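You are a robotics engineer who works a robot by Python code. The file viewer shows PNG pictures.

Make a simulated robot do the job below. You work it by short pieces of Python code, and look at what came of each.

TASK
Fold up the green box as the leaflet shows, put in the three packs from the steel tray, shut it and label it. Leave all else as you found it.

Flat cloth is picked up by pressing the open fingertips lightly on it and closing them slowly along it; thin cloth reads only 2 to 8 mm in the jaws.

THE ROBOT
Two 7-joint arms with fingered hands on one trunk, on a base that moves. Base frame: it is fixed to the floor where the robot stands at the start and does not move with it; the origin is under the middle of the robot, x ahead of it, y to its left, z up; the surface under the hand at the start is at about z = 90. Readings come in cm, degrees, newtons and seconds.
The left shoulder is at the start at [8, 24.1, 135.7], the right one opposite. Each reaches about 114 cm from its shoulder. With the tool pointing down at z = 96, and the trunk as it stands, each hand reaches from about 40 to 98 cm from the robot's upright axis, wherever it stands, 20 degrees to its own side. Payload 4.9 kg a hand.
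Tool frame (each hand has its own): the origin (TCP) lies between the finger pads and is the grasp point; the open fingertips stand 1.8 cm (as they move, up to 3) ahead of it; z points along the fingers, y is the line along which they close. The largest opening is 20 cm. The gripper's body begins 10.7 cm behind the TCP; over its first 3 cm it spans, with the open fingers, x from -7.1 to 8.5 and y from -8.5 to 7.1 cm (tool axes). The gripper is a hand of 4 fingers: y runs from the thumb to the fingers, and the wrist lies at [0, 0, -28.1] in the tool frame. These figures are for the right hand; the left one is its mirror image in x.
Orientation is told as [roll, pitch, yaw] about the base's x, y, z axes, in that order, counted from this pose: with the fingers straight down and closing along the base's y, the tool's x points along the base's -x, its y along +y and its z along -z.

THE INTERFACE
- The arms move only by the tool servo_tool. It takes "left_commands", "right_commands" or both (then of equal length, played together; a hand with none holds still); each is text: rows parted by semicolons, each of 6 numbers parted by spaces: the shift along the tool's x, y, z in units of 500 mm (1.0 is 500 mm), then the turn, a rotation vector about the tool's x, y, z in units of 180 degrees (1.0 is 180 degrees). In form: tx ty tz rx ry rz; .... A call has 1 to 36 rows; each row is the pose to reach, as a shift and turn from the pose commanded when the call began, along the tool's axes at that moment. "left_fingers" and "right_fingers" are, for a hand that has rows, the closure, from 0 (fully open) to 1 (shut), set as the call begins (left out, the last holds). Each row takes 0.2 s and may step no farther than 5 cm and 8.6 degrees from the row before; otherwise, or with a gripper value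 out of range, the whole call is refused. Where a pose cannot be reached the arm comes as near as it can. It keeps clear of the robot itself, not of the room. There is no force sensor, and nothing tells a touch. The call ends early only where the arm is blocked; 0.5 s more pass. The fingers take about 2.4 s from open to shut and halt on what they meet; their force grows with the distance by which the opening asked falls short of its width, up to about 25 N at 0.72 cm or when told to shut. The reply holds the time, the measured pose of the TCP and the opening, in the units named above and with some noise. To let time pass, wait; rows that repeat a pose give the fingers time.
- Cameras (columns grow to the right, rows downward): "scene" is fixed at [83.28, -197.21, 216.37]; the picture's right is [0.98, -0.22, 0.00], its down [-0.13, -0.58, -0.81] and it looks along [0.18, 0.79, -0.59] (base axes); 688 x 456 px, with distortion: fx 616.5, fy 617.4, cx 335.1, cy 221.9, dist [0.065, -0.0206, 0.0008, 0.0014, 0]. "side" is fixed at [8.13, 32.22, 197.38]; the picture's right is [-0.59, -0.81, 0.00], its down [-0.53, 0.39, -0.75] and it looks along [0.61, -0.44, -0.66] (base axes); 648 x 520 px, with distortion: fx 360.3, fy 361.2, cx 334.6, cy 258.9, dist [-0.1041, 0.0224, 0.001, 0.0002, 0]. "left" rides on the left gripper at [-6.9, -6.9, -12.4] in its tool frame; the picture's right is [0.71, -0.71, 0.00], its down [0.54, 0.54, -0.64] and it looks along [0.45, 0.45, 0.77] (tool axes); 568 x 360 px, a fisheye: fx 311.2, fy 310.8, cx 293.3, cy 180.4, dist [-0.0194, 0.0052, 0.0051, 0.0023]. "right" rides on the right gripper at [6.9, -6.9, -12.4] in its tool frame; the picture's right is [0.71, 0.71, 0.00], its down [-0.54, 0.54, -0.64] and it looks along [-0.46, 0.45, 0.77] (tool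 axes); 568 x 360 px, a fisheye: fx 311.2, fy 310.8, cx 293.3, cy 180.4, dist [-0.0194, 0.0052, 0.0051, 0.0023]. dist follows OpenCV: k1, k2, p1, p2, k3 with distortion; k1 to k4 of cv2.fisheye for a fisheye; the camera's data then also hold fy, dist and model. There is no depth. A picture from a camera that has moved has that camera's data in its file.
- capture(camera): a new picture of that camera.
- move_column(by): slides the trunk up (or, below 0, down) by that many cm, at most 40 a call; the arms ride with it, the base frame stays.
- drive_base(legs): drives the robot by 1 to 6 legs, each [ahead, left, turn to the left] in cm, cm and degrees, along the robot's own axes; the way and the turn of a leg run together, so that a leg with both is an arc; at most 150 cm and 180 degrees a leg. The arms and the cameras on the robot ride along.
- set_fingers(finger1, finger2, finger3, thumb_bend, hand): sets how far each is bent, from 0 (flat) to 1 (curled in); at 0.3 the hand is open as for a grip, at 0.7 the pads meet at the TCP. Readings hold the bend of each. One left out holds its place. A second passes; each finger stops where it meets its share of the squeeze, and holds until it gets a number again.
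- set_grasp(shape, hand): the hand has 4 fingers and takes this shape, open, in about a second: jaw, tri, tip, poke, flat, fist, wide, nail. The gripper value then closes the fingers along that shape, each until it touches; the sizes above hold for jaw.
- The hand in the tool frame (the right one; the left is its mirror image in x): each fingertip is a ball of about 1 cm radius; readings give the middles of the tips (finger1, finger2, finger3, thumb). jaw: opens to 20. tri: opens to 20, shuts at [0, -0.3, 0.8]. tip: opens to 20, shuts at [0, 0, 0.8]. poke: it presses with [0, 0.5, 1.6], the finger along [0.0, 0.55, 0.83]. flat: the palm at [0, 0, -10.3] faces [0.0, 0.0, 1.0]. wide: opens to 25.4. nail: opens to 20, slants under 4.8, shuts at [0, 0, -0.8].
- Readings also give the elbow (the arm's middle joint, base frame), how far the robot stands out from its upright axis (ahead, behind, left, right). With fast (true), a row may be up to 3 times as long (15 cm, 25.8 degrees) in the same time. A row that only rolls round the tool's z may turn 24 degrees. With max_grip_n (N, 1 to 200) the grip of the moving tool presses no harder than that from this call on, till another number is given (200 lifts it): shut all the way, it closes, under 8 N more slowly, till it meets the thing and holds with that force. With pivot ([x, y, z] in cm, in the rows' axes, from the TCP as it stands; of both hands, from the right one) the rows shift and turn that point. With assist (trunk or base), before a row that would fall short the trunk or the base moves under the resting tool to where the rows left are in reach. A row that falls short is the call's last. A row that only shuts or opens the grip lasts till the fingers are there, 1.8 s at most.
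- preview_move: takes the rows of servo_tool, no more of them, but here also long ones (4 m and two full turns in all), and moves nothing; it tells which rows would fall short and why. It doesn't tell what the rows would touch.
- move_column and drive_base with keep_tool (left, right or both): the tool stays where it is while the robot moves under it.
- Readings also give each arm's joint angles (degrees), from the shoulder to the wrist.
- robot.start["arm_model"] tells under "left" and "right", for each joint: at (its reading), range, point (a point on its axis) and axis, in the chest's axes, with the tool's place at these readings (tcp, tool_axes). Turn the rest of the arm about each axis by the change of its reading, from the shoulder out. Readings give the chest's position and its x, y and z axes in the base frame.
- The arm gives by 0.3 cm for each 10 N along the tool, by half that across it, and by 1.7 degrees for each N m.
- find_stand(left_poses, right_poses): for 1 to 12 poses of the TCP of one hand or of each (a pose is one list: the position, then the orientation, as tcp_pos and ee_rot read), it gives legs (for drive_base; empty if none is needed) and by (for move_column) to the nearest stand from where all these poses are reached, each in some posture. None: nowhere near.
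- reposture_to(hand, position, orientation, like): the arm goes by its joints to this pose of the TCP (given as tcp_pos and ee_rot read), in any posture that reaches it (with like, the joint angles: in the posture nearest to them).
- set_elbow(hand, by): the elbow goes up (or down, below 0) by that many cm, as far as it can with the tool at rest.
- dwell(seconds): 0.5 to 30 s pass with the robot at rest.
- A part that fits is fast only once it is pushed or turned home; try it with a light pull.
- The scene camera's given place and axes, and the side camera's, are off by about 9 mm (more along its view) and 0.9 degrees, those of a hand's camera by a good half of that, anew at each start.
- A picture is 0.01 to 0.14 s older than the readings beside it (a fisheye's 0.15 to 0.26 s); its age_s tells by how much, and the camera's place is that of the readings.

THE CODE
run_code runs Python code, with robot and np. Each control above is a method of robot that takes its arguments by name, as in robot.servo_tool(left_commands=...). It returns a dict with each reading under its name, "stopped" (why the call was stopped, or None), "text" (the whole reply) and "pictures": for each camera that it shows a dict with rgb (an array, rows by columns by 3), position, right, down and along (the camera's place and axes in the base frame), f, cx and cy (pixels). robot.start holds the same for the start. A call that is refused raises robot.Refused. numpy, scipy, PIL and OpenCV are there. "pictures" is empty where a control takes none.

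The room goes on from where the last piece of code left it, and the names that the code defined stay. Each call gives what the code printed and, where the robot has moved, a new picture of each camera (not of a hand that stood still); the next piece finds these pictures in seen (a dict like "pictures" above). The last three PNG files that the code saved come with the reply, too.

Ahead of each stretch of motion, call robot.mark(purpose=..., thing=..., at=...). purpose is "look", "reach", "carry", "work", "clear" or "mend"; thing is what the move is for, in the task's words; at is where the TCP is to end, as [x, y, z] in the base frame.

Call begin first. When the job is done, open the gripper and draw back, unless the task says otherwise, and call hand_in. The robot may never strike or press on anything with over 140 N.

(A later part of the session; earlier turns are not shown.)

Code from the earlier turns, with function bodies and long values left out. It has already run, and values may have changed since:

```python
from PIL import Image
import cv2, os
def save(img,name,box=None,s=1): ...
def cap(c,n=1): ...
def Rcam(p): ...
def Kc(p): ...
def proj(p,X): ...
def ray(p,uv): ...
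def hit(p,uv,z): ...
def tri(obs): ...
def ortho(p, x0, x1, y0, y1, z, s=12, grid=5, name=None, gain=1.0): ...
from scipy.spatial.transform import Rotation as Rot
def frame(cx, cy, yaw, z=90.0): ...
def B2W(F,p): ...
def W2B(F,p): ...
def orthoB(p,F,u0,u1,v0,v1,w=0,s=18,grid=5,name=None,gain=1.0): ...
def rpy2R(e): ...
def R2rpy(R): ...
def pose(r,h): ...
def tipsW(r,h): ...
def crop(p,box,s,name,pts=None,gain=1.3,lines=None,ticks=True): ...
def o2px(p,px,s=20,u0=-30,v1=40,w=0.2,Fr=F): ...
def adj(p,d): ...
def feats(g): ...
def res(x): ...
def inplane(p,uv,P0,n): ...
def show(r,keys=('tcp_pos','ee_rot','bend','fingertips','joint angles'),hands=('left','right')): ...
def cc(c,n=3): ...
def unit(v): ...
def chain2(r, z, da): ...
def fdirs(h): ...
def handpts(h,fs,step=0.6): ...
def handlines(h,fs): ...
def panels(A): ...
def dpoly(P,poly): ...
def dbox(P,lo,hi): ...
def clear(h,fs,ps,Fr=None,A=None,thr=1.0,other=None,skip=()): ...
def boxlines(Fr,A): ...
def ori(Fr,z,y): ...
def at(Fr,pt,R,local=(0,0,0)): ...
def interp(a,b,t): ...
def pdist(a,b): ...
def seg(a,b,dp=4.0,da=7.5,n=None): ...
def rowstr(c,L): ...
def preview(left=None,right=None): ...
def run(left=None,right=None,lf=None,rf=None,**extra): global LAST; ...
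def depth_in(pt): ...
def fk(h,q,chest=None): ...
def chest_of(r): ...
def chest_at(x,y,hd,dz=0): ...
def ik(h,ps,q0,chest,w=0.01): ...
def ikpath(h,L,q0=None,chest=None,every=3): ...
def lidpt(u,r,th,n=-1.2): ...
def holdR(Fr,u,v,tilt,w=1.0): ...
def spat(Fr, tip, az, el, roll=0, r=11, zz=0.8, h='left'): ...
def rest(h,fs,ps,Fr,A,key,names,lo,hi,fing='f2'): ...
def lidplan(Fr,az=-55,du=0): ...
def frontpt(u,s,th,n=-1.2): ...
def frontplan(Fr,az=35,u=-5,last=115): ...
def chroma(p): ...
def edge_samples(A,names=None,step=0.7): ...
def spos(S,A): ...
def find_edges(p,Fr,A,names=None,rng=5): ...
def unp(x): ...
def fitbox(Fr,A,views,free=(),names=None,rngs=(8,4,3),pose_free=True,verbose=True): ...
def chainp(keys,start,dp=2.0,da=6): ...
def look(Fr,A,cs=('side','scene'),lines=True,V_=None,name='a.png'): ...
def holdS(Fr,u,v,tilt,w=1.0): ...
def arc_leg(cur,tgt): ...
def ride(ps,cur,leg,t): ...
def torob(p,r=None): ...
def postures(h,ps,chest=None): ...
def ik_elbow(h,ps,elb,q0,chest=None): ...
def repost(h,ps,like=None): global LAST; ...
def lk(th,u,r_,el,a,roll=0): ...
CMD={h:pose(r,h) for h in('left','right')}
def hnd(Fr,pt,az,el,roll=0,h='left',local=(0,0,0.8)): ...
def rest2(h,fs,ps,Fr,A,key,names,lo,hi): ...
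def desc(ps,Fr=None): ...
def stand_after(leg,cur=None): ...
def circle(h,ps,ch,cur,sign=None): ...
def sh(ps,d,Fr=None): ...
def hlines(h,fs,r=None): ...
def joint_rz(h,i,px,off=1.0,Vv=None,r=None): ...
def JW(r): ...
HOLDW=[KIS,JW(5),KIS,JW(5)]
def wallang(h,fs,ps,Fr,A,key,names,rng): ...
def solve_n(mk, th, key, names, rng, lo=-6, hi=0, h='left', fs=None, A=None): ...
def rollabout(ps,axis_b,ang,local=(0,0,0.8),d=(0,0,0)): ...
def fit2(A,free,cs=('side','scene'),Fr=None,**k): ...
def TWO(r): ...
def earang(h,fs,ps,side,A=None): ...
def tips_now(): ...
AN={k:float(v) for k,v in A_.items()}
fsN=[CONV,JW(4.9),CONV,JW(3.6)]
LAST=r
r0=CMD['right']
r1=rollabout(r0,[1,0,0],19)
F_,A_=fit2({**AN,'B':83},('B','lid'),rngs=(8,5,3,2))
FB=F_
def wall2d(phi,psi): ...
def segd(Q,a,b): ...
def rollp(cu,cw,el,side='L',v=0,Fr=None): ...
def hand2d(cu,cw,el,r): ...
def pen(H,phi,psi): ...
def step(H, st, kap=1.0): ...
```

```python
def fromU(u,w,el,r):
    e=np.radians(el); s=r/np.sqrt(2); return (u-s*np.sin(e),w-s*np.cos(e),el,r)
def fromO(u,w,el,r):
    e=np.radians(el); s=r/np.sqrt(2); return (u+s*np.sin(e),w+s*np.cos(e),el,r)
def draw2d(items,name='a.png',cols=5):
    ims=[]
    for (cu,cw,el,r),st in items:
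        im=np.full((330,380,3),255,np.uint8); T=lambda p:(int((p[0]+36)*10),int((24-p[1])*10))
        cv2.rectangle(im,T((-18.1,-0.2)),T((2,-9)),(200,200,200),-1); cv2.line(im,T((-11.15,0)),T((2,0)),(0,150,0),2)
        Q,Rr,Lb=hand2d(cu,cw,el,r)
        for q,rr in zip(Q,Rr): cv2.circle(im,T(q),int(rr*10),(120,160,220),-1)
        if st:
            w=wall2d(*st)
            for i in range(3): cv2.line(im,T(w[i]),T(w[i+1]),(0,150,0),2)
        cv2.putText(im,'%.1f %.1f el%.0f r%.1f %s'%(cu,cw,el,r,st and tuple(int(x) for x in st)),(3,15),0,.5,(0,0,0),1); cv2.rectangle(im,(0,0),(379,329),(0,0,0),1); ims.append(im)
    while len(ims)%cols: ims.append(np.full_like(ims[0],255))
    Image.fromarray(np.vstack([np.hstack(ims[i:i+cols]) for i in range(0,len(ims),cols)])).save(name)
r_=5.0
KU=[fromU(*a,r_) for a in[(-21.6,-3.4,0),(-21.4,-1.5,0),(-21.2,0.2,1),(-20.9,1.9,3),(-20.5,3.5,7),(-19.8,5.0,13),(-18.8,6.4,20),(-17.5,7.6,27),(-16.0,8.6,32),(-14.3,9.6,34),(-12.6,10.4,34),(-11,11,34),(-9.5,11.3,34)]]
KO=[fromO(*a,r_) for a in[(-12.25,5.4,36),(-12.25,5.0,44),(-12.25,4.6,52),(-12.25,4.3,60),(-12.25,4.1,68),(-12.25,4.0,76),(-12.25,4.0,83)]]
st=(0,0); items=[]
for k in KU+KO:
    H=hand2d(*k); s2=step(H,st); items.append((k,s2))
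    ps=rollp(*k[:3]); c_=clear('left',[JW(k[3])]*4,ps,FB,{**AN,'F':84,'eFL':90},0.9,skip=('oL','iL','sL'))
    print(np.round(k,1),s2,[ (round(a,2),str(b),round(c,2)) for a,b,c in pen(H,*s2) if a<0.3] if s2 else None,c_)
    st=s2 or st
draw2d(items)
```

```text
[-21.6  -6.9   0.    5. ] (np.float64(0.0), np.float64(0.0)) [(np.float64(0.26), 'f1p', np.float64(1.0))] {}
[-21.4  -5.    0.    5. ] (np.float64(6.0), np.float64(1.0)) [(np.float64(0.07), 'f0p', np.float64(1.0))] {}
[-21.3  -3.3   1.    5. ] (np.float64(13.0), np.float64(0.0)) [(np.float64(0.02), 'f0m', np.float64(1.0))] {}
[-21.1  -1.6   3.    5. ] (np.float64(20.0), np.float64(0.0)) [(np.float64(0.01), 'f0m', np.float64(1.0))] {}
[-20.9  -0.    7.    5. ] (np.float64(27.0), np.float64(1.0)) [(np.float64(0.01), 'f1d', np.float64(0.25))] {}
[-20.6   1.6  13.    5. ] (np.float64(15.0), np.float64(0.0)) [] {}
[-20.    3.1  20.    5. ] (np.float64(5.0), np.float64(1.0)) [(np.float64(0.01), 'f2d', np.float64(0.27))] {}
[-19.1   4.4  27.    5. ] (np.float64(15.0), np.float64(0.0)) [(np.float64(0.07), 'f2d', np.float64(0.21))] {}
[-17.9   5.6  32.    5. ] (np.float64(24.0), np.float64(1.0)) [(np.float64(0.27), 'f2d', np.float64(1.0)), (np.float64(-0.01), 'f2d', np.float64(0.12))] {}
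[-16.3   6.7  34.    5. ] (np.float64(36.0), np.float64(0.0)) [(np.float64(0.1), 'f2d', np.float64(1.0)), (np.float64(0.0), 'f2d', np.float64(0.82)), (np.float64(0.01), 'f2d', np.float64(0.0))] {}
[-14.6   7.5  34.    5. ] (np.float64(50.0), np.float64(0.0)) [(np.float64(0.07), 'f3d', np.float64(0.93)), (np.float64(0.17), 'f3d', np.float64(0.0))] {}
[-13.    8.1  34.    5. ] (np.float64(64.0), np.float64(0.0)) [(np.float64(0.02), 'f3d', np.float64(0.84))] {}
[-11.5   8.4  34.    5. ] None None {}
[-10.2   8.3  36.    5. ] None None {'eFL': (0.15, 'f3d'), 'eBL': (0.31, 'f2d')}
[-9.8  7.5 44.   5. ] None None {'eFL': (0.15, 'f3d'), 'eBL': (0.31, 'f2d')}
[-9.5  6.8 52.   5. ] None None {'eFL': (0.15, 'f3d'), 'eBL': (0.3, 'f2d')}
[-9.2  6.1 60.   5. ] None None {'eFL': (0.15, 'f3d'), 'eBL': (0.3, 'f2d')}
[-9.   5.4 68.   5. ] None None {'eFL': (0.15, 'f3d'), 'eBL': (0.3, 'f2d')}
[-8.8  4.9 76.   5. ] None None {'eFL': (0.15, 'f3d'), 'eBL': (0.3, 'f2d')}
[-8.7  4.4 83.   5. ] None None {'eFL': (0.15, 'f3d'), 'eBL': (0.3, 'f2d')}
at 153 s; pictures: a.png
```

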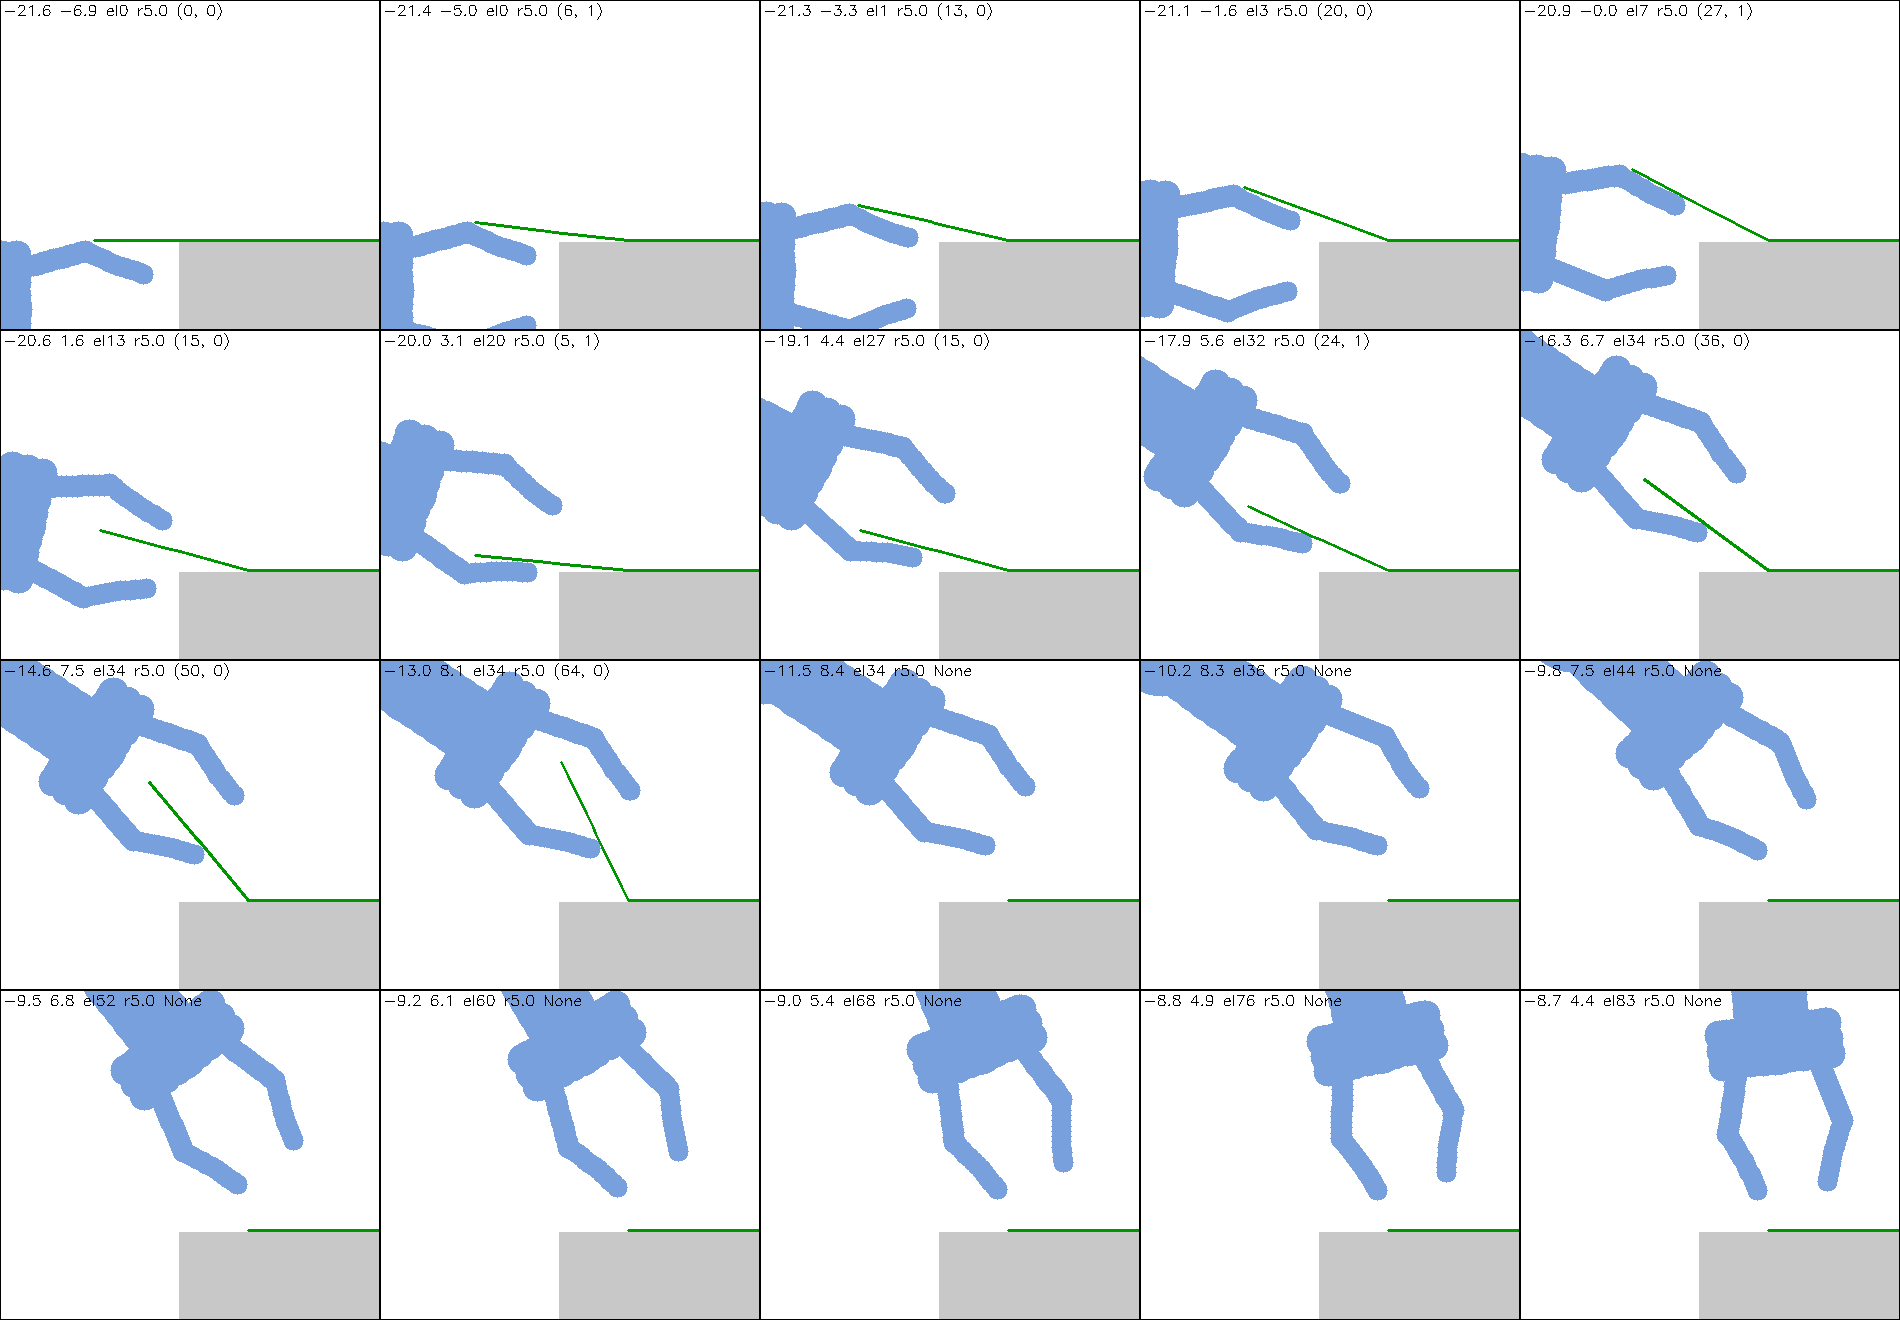

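```python
def step(H,st,kap=1.0):
    best=None; Q,Rr,Lb=H
    for phi in np.arange(max(0,st[0]-6),min(91,st[0]+26),1.0):
        for psi in np.arange(max(0,st[1]-10,st[0]+st[1]-phi-2),min(181,st[1]+46),1.0):
            E=.25*phi**2+10*phi+kap*2*(.25*(psi/2)**2+10*psi/2)
            if best and E>=best[0]: break
            w=wall2d(phi,psi); ok=True
            for i in range(3):
                d,t=segd(Q,w[i],w[i+1]); e=w[i+1]-w[i]; n=np.array([e[1],-e[0]])/np.linalg.norm(e)
                inside=((Q-w[i])@n>0)&(t>0)&(t<1)&(d<4)&(phi+psi<185)
                if (d-Rr-0.13).min()<-0.02 or inside.any(): ok=False;break
            if ok: best=(E,phi,psi); break
    return best[1:] if best else None
def simroll(KK,kap=1.0,draw=True):
    st=(0,0); items=[]
    for k in KK:
        H=hand2d(*k); s2=step(H,st,kap); items.append((k,s2))
        ps=rollp(*k[:3]); c_=clear('left',[JW(k[3])]*4,ps,FB,{**AN,'F':84,'eFL':90},0.9,skip=('oL','iL','sL','eFL','eBL'))
        print(np.round(k,1),s2 and tuple(int(x) for x in s2),[ (i,str(b),round(float(c),2)) for i,(a,b,c) in enumerate(pen(H,*s2)) if a<0.2] if s2 else None,c_)
        st=s2 or st
    if draw: draw2d(items)
KO=[fromO(*a,r_) for a in[(-12.33,5.4,36),(-12.33,5.0,44),(-12.33,4.6,52),(-12.33,4.3,60),(-12.33,4.1,68),(-12.33,4.0,76),(-12.33,4.0,83)]]
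simroll(KU+KO)
simroll(KU+KO[:1],0.4,False)
```

```text
[-21.6  -6.9   0.    5. ] (0, 0) [] {}
[-21.4  -5.    0.    5. ] (6, 1) [(2, 'f0p', 1.0)] {}
[-21.3  -3.3   1.    5. ] (13, 0) [(2, 'f0m', 1.0)] {}
[-21.1  -1.6   3.    5. ] (20, 0) [(2, 'f0m', 1.0)] {}
[-20.9  -0.    7.    5. ] (27, 1) [(2, 'f1d', 0.25)] {}
[-20.6   1.6  13.    5. ] (37, 0) [(2, 'f1d', 0.26)] {}
[-20.    3.1  20.    5. ] (46, 2) [(2, 'f0d', 0.25)] {}
[-19.1   4.4  27.    5. ] (57, 0) [(2, 'f1d', 0.24)] {}
[-17.9   5.6  32.    5. ] (67, 1) [(2, 'f0d', 0.24)] {}
[-16.3   6.7  34.    5. ] (77, 6) [(2, 'f0d', 0.26)] {}
[-14.6   7.5  34.    5. ] (85, 13) [(2, 'f0d', 0.31)] {}
[-13.    8.1  34.    5. ] (87, 33) [(2, 'f0d', 0.38)] {}
[-11.5   8.4  34.    5. ] (81, 62) [(2, 'f1d', 0.56)] {}
[-10.3   8.3  36.    5. ] (90, 57) [(0, 'f2d', 0.72), (2, 'f1d', 0.54)] {}
[-9.9  7.5 44.   5. ] (90, 74) [(0, 'f2d', 0.67), (2, 'f1d', 0.53)] {}
[-9.5  6.8 52.   5. ] (90, 91) [(0, 'f2d', 0.62), (2, 'f0d', 0.54)] {}
[-9.3  6.1 60.   5. ] (90, 105) [(0, 'f2d', 0.58), (2, 'f1d', 0.59)] {}
[-9.1  5.4 68.   5. ] (90, 115) [(0, 'f2d', 0.55), (2, 'f1d', 0.66)] {}
[-8.9  4.9 76.   5. ] (90, 124) [(0, 'f2d', 0.54), (2, 'f0d', 0.74)] {}
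[-8.8  4.4 83.   5. ] (90, 130) [(0, 'f2d', 0.54), (2, 'f0d', 0.81)] {}
[-21.6  -6.9   0.    5. ] (0, 0) [] {}
[-21.4  -5.    0.    5. ] (1, 11) [(2, 'f0m', 1.0)] {}
[-21.3  -3.3   1.    5. ] (4, 18) [(2, 'f1d', 0.23)] {}
[-21.1  -1.6   3.    5. ] (16, 8) [(2, 'f0d', 0.23)] {}
[-20.9  -0.    7.    5. ] (26, 5) [(2, 'f1d', 0.25)] {}
[-20.6   1.6  13.    5. ] (34, 12) [(2, 'f1d', 0.24)] {}
[-20.    3.1  20.    5. ] (42, 21) [(2, 'f0d', 0.22)] {}
[-19.1   4.4  27.    5. ] (49, 37) [(2, 'f1d', 0.21)] {}
[-17.9   5.6  32.    5. ] (43, 82) [(2, 'f0d', 0.38)] {}
[-16.3   6.7  34.    5. ] (37, 98) [(2, 'f0d', 0.71)] {}
[-14.6   7.5  34.    5. ] (50, 92) [(0, 'f3d', 0.93), (1, 'f3d', 0.0), (2, 'f0d', 0.7)] {}
[-13.    8.1  34.    5. ] (64, 82) [(0, 'f3d', 0.84), (2, 'f0d', 0.66)] {}
[-11.5   8.4  34.    5. ] (79, 72) [(0, 'f2d', 0.78)] {}
[-10.3   8.3  36.    5. ] (90, 62) [(0, 'f2d', 0.72)] {}
at 153 s; pictures: a.png
```

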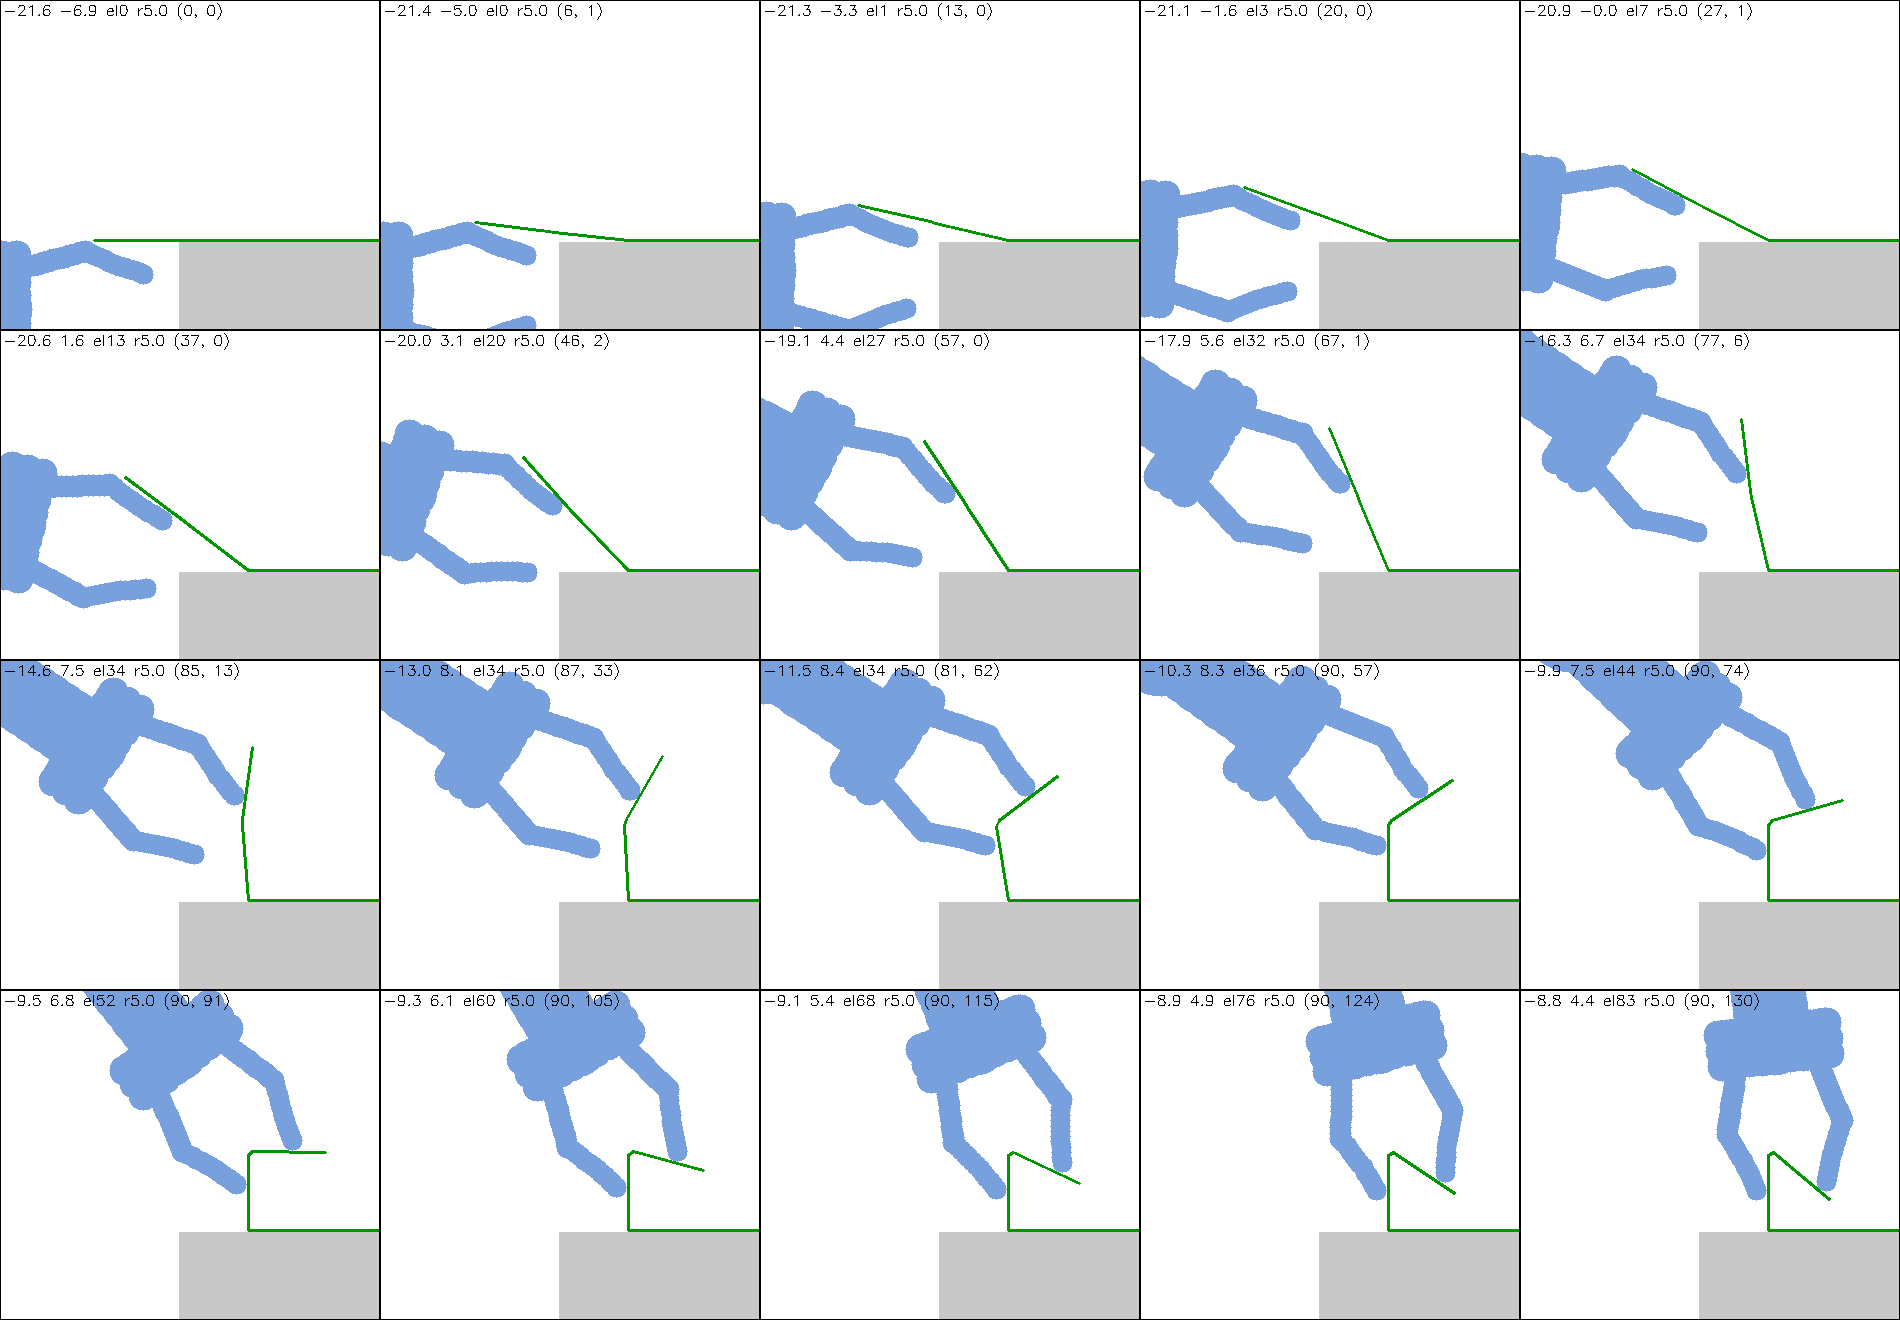

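```python
def holdV(u,v,w,tb,Fr=None):
    Fr=Fr or FB; t=np.radians(tb); return at(Fr,[u,v,w],ori(Fr,[0,-np.sin(t),-np.cos(t)],[0,1,0]),[0,0,0.8])
SPL=(14.6,-1.5,-30); IN74=(0.0,0.1,58)
fsP=[JW(5),IN74,JW(5),SPL]; fsP2=[JW(5),IN74,JW(5),JW(9.6)]
r0=CMD['right']; up=sh(r0,[0.2,-0.4,2.4]); top=holdV(8.6,-1.8,9.0,-3)
RA=seg(r0,up,1.3,7)+seg(up,top,2,8.4)
for ps in RA:
    c_=clear('right',HOLDW,ps,FB,AN,0.8)
    if c_: print('A',desc(ps),c_)
print('top',clear('right',fsP,top,FB,AN,1.5),len(RA))
hP=holdV(9.3,1.0,0.2,3); hPc=holdV(9.3,1.0,1.2,3)
RB=chainp([holdV(9.2,0.2,5.0,1),holdV(9.3,0.9,1.9,3)],top,1.6,6)+[hPc,holdV(9.3,1.0,0.65,3),hP]
for ps in RB[:-2]: print('B',desc(ps)[:44],clear('right',fsP,ps,FB,AN,0.8))
for rt in(10.2,9.6,9.2,8.8):
    print(rt,wallang('right',[JW(5),IN74,JW(5),JW(rt)],hPc,FB,AN,'F',['F'],range(100,50,-1)))
print('B max',wallang('right',fsP2,hPc,FB,AN,'B',['B','lid','dR'],range(60,100)))
L0=rollp(-31,-5.5,3); L1_=rollp(-27,-7.2,0); L2_=rollp(*KU[0][:3])
LA=chainp([L0,L1_,L2_],CMD['left'],2.2,7)
print('open here',clear('left',[JW(11)]*4,CMD['left'],FB,AN,2))
for i,ps in enumerate(LA):
    print(i,desc(ps)[:44],[clear('left',[JW(x)]*4,ps,FB,AN,0.8) for x in(8,5)])
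print(preview(left=LA+[rollp(*k[:3]) for k in KU+KO][1:],right=RA+RB))
```

```text
A tip [5.4 0.9 1.2] az 87 el 76 y [-0.99 -0.13 -0.04] {'counter': (0.18, 'f1d'), 'base': (-0.07, 'f1d'), 'oR': (0.56, 'f3d')}
top {} 14
B tip [ 8.8 -1.1  7.7] az 90 el 88 y [0.   1.  {}
B tip [ 9.  -0.5  6.3] az 90 el 90 y [0.   1.  {}
B tip [9.2 0.2 5. ] az -90 el 89 y [ 0.    1.  {}
B tip [9.2 0.5 3.4] az -90 el 88 y [ 0.    1.  {}
B tip [9.3 0.9 1.9] az -90 el 87 y [ 0.    1.  {}
B tip [9.3 1.  1.2] az -90 el 87 y [ 0.    1.  {'counter': (0.35, 'f0d'), 'base': (0.1, 'f0d'), 'F': (0.48, 'f3m'), 'lid': (0.65, 'body'), 'dR': (0.79, 'body'), 'oR': (0.1, 'f2d')}
10.2 (89, 'F', 'f3m', array([ 9.3, -8.5,  7.2]))
9.6 (89, 'F', 'f3m', array([ 9.3, -8.4,  7.3]))
9.2 (93, 'F', 'f3d', array([ 9.3, -8.2,  1.7]))
8.8 (None, 'F', 'f3d', array([ 9.3, -7.8,  1.7]))
B max (80, 'lid', 'body', array([ 9.3,  7.1, 13.6]))
open here {}
0 tip [-31.   -1.9   3.7] az 1 el 11 y [0.04 0 [{}, {}]
1 tip [-31.   -1.5   1.8] az 1 el 9 y [0.05 0. [{}, {}]
2 tip [-31.   -1.1  -0. ] az 1 el 7 y [0.05 0. [{}, {}]
3 tip [-31.   -0.7  -1.8] az 1 el 6 y [0.05 0. [{}, {}]
4 tip [-31.   -0.4  -3.7] az 0 el 4 y [0.04 0. [{}, {}]
5 tip [-31.   -0.   -5.5] az -0 el 3 y [0.04 0 [{}, {}]
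6 tip [-29.   -0.   -6.4] az 0 el 2 y [0.02 0. [{}, {}]
7 tip [-27.   -0.   -7.2] az 0 el -0 y [-0.    [{'iL': (0.57, 'f0d')}, {}]
8 tip [-25.2   0.   -7.1] az 0 el -0 y [-0.    [{'iL': (0.22, 'f0d')}, {}]
9 tip [-23.4   0.   -7. ] az 0 el -0 y [-0.    [{'iL': (-0.16, 'f1m')}, {}]
10 tip [-21.6   0.   -6.9] az 0 el -0 y [-0.    [{'iL': (-0.58, 'f0m')}, {'iL': (0.37, 'f1m')}]
left hand would fall short: row 6, 7, 8, 9, 10 (row 6: the arm is stretched; short by 0.7 cm and 2.0 degrees; another posture of the arm reaches the last pose; with assist the robot looks for a place from which the rows are in reach)
left fingertips at the last pose, as now bent (base frame): [[63.7, 6.9, 94.7], [68.1, 6.0, 94.9], [64.4, 8.8, 94.6], [60.7, 9.1, 94.5]]
right fingertips at the last pose, as now bent (base frame): [[72.5, -7.4, 90.8], [77.1, -6.0, 90.5], [73.1, -8.6, 90.9], [68.4, -10.1, 90.7]]
at 153 s; pictures: scene, side
```

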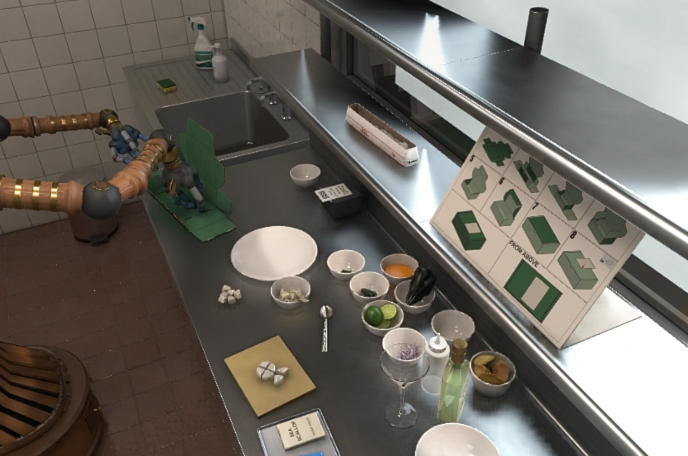

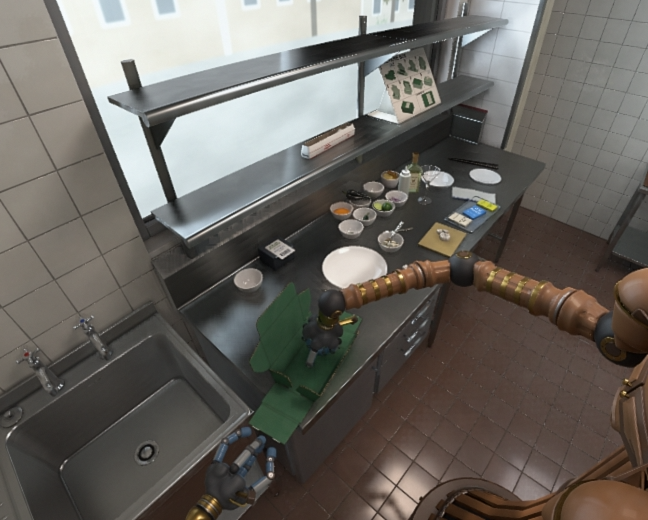

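```python
cur=np.array(LAST['robot x, y, heading'])
hP=holdV(9.3,0.6,0.2,2); hPc=holdV(9.3,0.6,1.2,2)
print(wallang('right',[JW(5),IN74,JW(5),JW(9.2)],hPc,FB,AN,'F',['F'],range(100,50,-1)),wallang('right',fsP2,hPc,FB,AN,'B',['B','lid','dR'],range(60,100)),clear('right',fsP,hPc,FB,AN,0.8))
for dz in(-8,-11):
    ch=chest_at(*cur,dz); l0=sh(CMD['left'],[0,0,dz]); q=np.array(LAST['left_joint angles']); print(dz,desc(l0),clear('left',fsN,l0,FB,AN,2),clear('left',[JW(11)]*4,l0,FB,AN,2))
    LA=chainp([rollp(-28.3,-7,0),rollp(*KU[0][:3])],l0,2.2,7)
    for i,ps in enumerate(LA+[rollp(*k[:3]) for k in KU+KO][1:]+[rollp(-10.85,3.2,90)]):
        q,e=ik('left',ps,q,ch)
        if i%3==0 or e>0.2: print('  ',i,np.round(q),round(e,2))
    qr,er=ik('right',hP,LAST['right_joint angles'],ch); print('R',np.round(qr),er)
```

```text
(86, 'F', 'f3m', array([ 9.3, -8.8,  7.1])) (82, 'lid', 'body', array([ 9.3,  6.5, 16.8])) {'counter': (0.35, 'f0d'), 'base': (0.1, 'f0d'), 'F': (0.79, 'f3m'), 'oR': (0.1, 'f2d')}
Traceback (most recent call last):
  File "code95", line 5, in <module>
    ch=chest_at(*cur,dz); l0=sh(CMD['left'],[0,0,dz]); q=np.array(LAST['left_joint angles']); print(dz,desc(l0),clear('left',fsN,l0,FB,AN,2),clear('left',[JW(11)]*4,l0,FB,AN,2))
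  File "code12", line 13, in chest_at
    R=Rot.from_euler('z',hd,degrees=True).as_matrix(); return np.array([x,y,135.66+dz])+R@[0.6,-0.08,0],R@chest_of(st)[1]
                                                                                                          ~~~~~~~~^^^^
  File "code12", line 11, in chest_of
    def chest_of(r): return np.array(r['chest position']),np.array(r['chest axes']).T
                                     ~^^^^^^^^^^^^^^^^^^
TypeError: tuple indices must be integers or slices, not str
at 153 s; pictures: none, as the robot has not moved
```

```python
CH0=chest_of(robot.start)[1]
def chest_at(x,y,hd,dz=0):
    R=Rot.from_euler('z',hd,degrees=True).as_matrix(); return np.array([x,y,135.66+dz])+R@[0.6,-0.08,0],R@CH0
for dz in(-8,-11):
    ch=chest_at(*cur,dz); l0=sh(CMD['left'],[0,0,dz]); q=np.array(LAST['left_joint angles']); print(dz,desc(l0),clear('left',fsN,l0,FB,AN,2),clear('left',[JW(11)]*4,l0,FB,AN,2))
    LA=chainp([rollp(-28.3,-7,0),rollp(*KU[0][:3])],l0,2.2,7)
    for i,ps in enumerate(LA+[rollp(*k[:3]) for k in KU+KO][1:]+[rollp(-10.85,3.2,90)]):
        q,e=ik('left',ps,q,ch)
        if i%3==0 or e>0.2: print('  ',i,np.round(q),round(e,2))
    qr,er=ik('right',hP,LAST['right_joint angles'],ch); print('R',np.round(qr),er)
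```

```text
-8 tip [-31.   -2.3  -2.5] az 0 el 12 y [0.03 0.98 0.17] {} {'sink': (0.24, 'f1d')}
   0 [ 64.  53. -79.  61. 134. -82. -24.] 0.01
   3 [ 57.  50. -73.  50. 136. -86. -47.] 0.01
   6 [ 50.  49. -69.  41. 138. -90. -64.] 0.0
   9 [ 49.  47. -70.  47. 137. -84. -62.] 0.0
   12 [ 55.  48. -72.  60. 134. -79. -52.] 0.0
   15 [ 60.  57. -79.  76. 123. -70. -35.] 0.01
   18 [ 57.  68. -83.  85. 115. -65. -19.] 0.0
   21 [ 53.  69. -82.  87. 114. -61. -15.] 0.0
   24 [ 47.  80. -88.  88. 106. -63.  -1.] 0.0
   27 [ 35.  91. -96.  84.  99. -72.  12.] 0.0
R [ 17.  76. -78.  64.  73. -96.  35.] 0.02047424765266637
-11 tip [-31.   -2.3  -5.5] az 0 el 12 y [0.03 0.98 0.17] {} {'sink': (0.24, 'f1d')}
   0 [ 64.  53. -79.  62. 134. -81. -23.] 0.0
   3 [ 59.  50. -73.  54. 135. -85. -45.] 0.0
   6 [ 53.  49. -70.  48. 137. -87. -59.] 0.0
   9 [ 52.  47. -70.  53. 136. -82. -57.] 0.0
   12 [ 57.  49. -72.  64. 134. -77. -49.] 0.0
   15 [ 60.  59. -78.  79. 124. -70. -32.] 0.0
   18 [ 57.  70. -81.  86. 116. -65. -17.] 0.0
   21 [ 53.  71. -81.  88. 115. -62. -12.] 0.0
   24 [ 47.  82. -87.  88. 107. -64.   0.] 0.0
   27 [ 35.  93. -95.  84. 101. -73.  12.] 0.0
R [ 17.  78. -78.  64.  75. -97.  36.] 0.02068224653246546
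at 153 s; pictures: none, as the robot has not moved
```

```python
top=holdV(9.3,-0.6,9.6,0)
r0=CMD['right']; up=sh(r0,[0.2,-0.4,2.4])
RA=seg(r0,up,1.3,7)+seg(up,top,2,8.4)
for ps in RA[1:]:
    c_=clear('right',HOLDW,ps,FB,AN,0.6)
    if c_: print('A',desc(ps),c_)
l1=rollp(-29.5,0.7,2); LA=seg(CMD['left'],l1,n=len(RA))
for i,ps in enumerate(LA):
    rr_=max(5,11-0.8*i); c_=clear('left',[JW(rr_)]*4,ps,FB,AN,1.0)
    if c_: print(i,c_)
print(clear('left',[JW(5)]*4,sh(l1,[0,0,-7.5]),FB,AN,1.5),clear('right',fsP,sh(top,[0,0,-7.5]),FB,AN,1.0))
t=preview(left=LA,right=RA); print(t)
if t.startswith('every'):
    robot.mark(purpose="reach",thing="green box: new hold, and left side wall",at=[float(x) for x in hP[0]])
    r=robot.set_grasp(shape='jaw',hand='left'); print(r['left_bend'])
    r=run(left=LA,right=RA,lf=0.6); print(r['left_bend'],r['left_fingertips'])
    r=robot.set_fingers(finger1=0.545,finger2=0.74,finger3=0.545,thumb_bend=0.1,hand='right'); LAST=r; print(r['right_bend'],r['right_fingertips'])
    tn=tips_now(); print((tn['right']-CMD['right'][0])@CMD['right'][1])
    V={c:cc(c,2) for c in ['side','scene','left','right']}
    F_,A_=fit2(AN,('B','lid'),rngs=(4,3,2))
    look(F_,A_,name='now.png')
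```

```text
{} {'base': (1.0, 'f0d'), 'oR': (1.0, 'f2d')}
every row is in reach
left fingertips at the last pose, as now bent (base frame): [[54.6, 26.1, 91.7], [58.0, 27.5, 94.5], [55.8, 26.9, 90.3], [52.8, 25.6, 88.5]]
right fingertips at the last pose, as now bent (base frame): [[71.0, -8.1, 100.2], [75.6, -6.7, 100.2], [71.6, -9.4, 100.3], [67.0, -10.8, 99.8]]
[0.31, 0.3, 0.31, 0.33]
left err [ 0.13 -0.1  -0.19] 0.2 pos [54.93 27.3  90.84] j [52.4, 48.6, -68.3, 42.7, 134.5, -90.8, -62.7]
right err [ 0.04 -0.02 -0.03] 0.1 pos [ 71.31  -8.64 100.67] j [20.6, 73.8, -75.4, 73.0, 70.0, -98.3, 39.0]
[0.54, 0.54, 0.54, 0.54] [[-4.91, -0.01, 0.83], [-0.02, 4.95, 0.85], [4.97, -0.01, 0.8], [-0.01, -5.06, 0.7]]
[0.65, 0.6, 0.65, 0.36] [[2.45, 0.09, 0.48], [0.07, 3.07, 1.2], [-2.49, 0.07, 0.47], [0.01, -11.97, -0.05]]
[[  2.24  -0.01   0.5 ]
 [ -0.12   3.08   1.2 ]
 [ -2.64  -0.     0.5 ]
 [ -0.14 -11.99   0.1 ]]
fit [189, 183] med 0.31 [67.79  0.05 25.49] {'B': np.float64(77.6), 'lid': np.float64(6.6)}
at 159 s; pictures: scene, right, left, side, now.png
```

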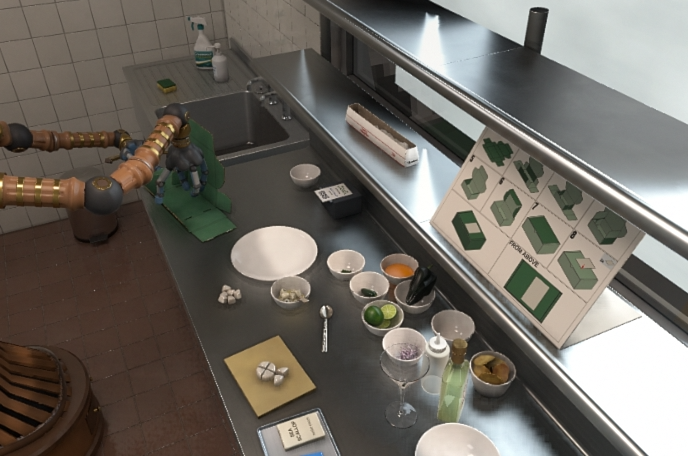

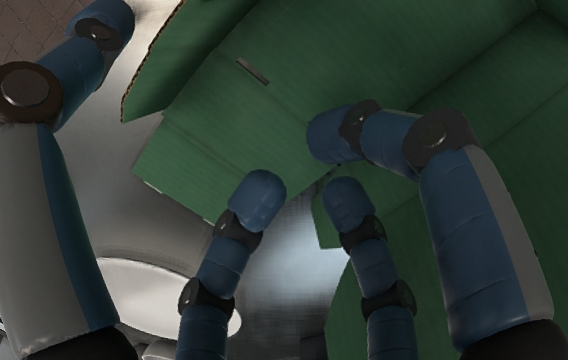

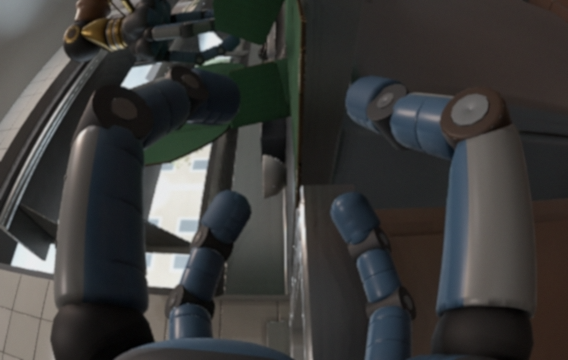

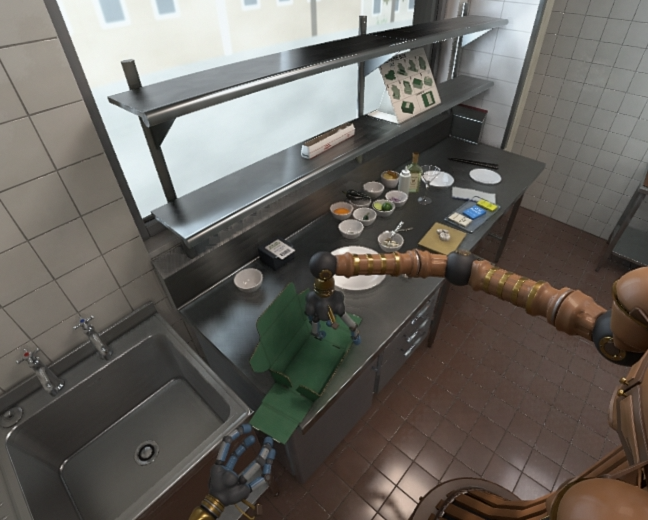

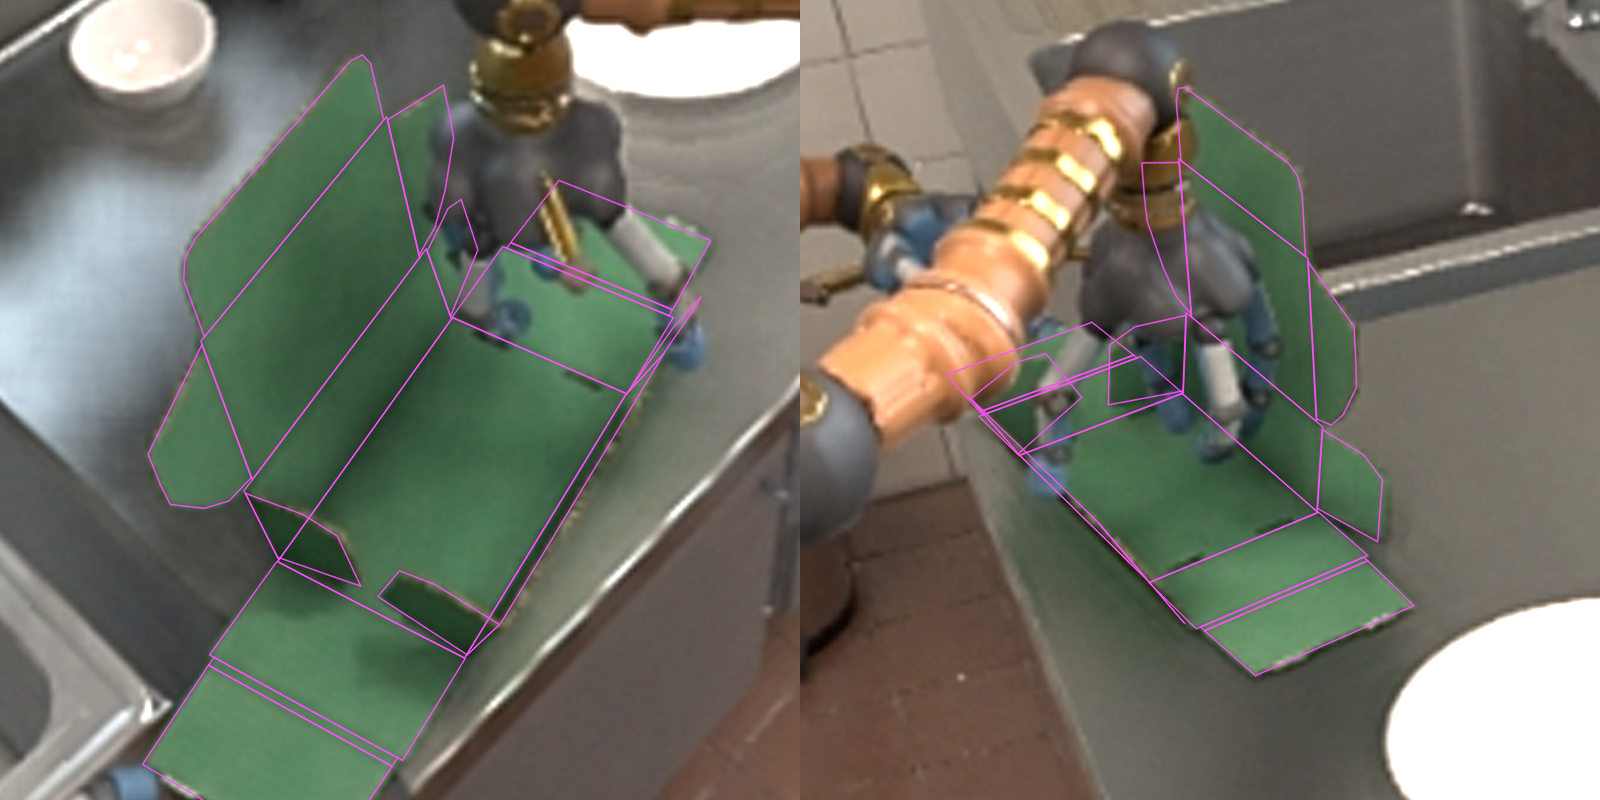

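```python
r=robot.move_column(by=-7.3); LAST=r; print(r['stopped'],r['chest position'],r['right_bend'],r['right_fingertips'])
for h in('left','right'):
    print(h,pose(r,h)[0]-CMD[h][0]); CMD[h]=pose(r,h); print(desc(CMD[h]))
tn=tips_now(); print((tn['right']-CMD['right'][0])@CMD['right'][1]-np.array(r['right_fingertips']))
print((tn['left']-CMD['left'][0])@CMD['left'][1]-np.array(r['left_fingertips']))
V={c:cc(c,2) for c in ['side','scene','left','right']}
F_,A_=fit2(AN,('B','lid'),rngs=(4,3,2))
a=crop(V['right'],(0,0,568,360),1.5,None,None,1.7,boxlines(F_,A_))
b=crop(V['left'],(0,0,568,360),1.5,None,None,1.7,boxlines(F_,A_))
Image.fromarray(np.hstack([a,b])).save('b.png')
```

```text
None [-7.57, -23.3, 128.38] [0.54, 0.74, 0.54, 0.11] [[4.84, -0.03, 0.81], [-0.03, 0.21, 0.21], [-4.98, 0.02, 0.8], [0.0, -14.84, -1.53]]
left [ 0.25  0.03 -7.43]
tip [-29.4   0.2  -6.7] az -0 el 2 y [0.03 0.71 0.71]
right [ 0.15 -0.15 -7.17]
tip [ 9.5 -0.5  2.4] az -180 el 90 y [-0.  1.  0.]
[[ 0.15 -0.05  0.13]
 [ 0.15 -0.06  0.12]
 [ 0.08 -0.05  0.12]
 [ 0.07  0.    0.16]]
[[-0.31 -0.07  0.07]
 [-0.26 -0.1   0.03]
 [-0.31 -0.1   0.1 ]
 [-0.27  0.02  0.22]]
fit [205, 141] med 0.25 [67.74 -0.02 25.5 ] {'B': np.float64(77.6), 'lid': np.float64(6.4)}
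at 160 s; pictures: scene, right, left, side, b.png
```

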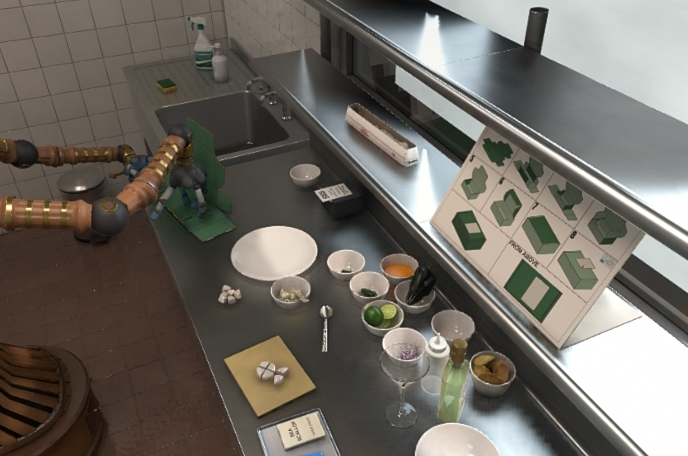

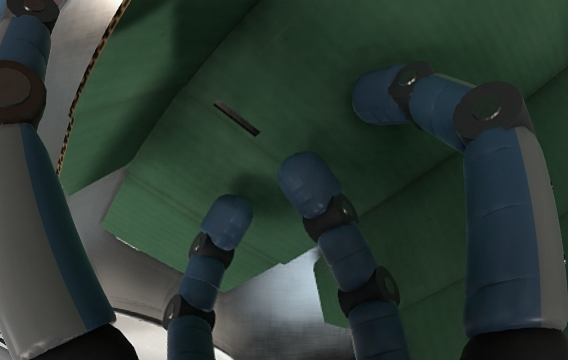

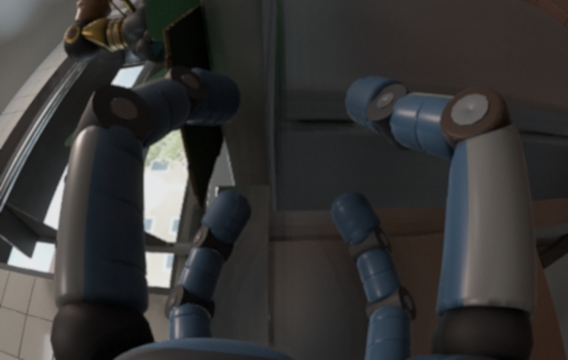

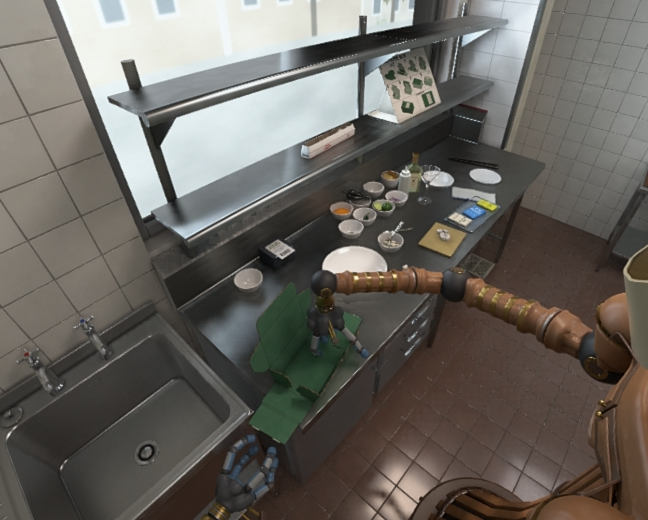

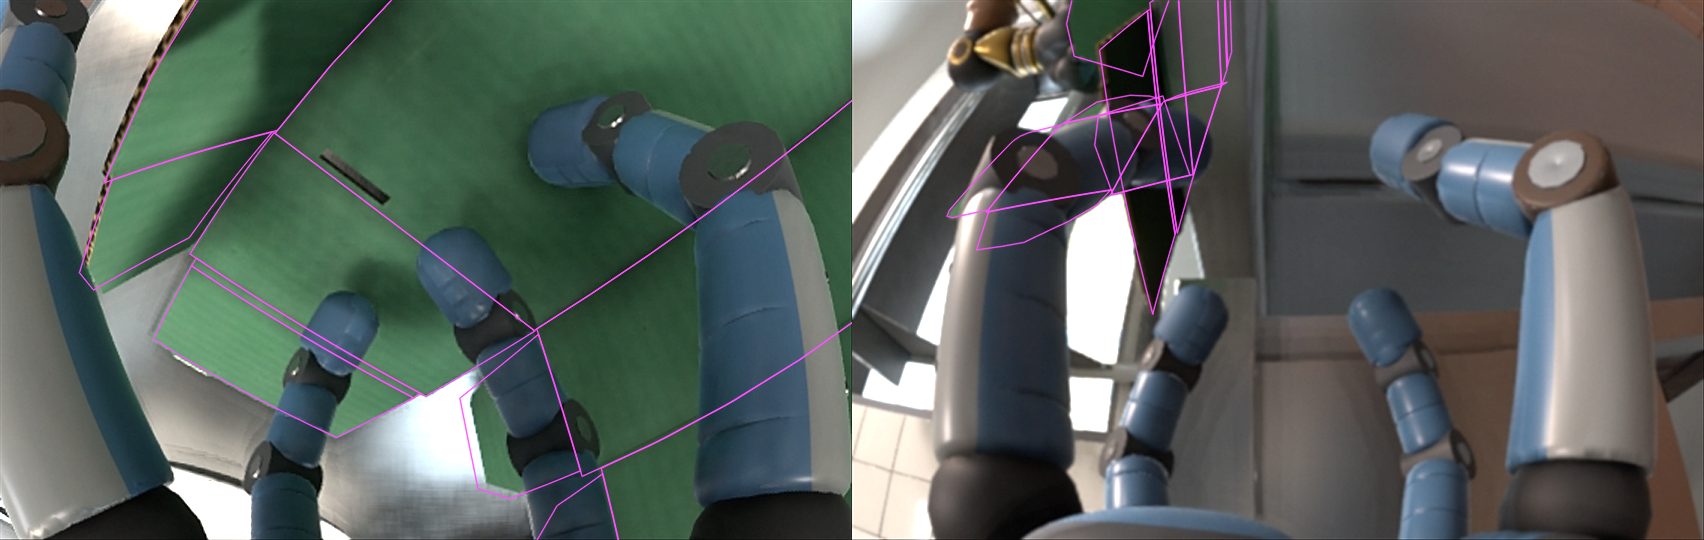

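```python
CMD['left']=sh(l1,[0,0,-7.3]); CMD['right']=sh(top,[0,0,-7.3])
RB=[holdV(9.3,0.1,1.9,1),holdV(9.3,0.6,1.4,2),holdV(9.3,0.6,0.7,2),hP]
LA=seg(CMD['left'],rollp(-21.6,-7.1,0),2.0,6)
robot.mark(purpose="work",thing="hold green box base and prop front wall",at=[float(x) for x in hP[0]])
r=run(left=LA,right=RB); print(W2B(FB,tipsW(r,'right')),W2B(FB,tipsW(r,'left')))
r=robot.set_fingers(thumb_bend=0.372,hand='right'); LAST=r; print(r['right_bend'],r['right_fingertips'])
V={c:cc(c,2) for c in ['side','scene','left','right']}
F_,A_=fit2({**AN,'F':80},('B','lid'),rngs=(4,3,2))
look(F_,A_,name='now.png')
```

```text
left err [-0.   -0.31  0.03] 0.3 pos [58.19 19.96 83.23] j [50.0, 45.4, -70.0, 48.3, 136.1, -83.5, -61.6]
right err [ 0.15 -0.09  1.  ] 0.1 pos [72.53 -8.18 92.3 ] j [17.7, 74.1, -75.3, 66.2, 70.3, -97.9, 35.6]
[[  4.42   0.63   1.13]
 [  9.48   0.93   1.78]
 [ 14.4    0.56   1.25]
 [  9.4  -13.51   3.7 ]] [[-21.29  -3.59  -3.59]
 [-21.27   3.37  -3.58]
 [-21.33   3.36 -10.61]
 [-21.43  -3.74 -10.62]]
[0.54, 0.74, 0.54, 0.37] [[4.92, -0.01, 0.77], [-0.03, 0.21, 0.21], [-4.95, 0.02, 0.68], [-0.04, -9.99, 0.66]]
fit [253, 153] med 0.30 [67.93  0.1  25.94] {'B': np.float64(76.4), 'lid': np.float64(8.4)}
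at 163 s; pictures: scene, right, left, side, now.png
```

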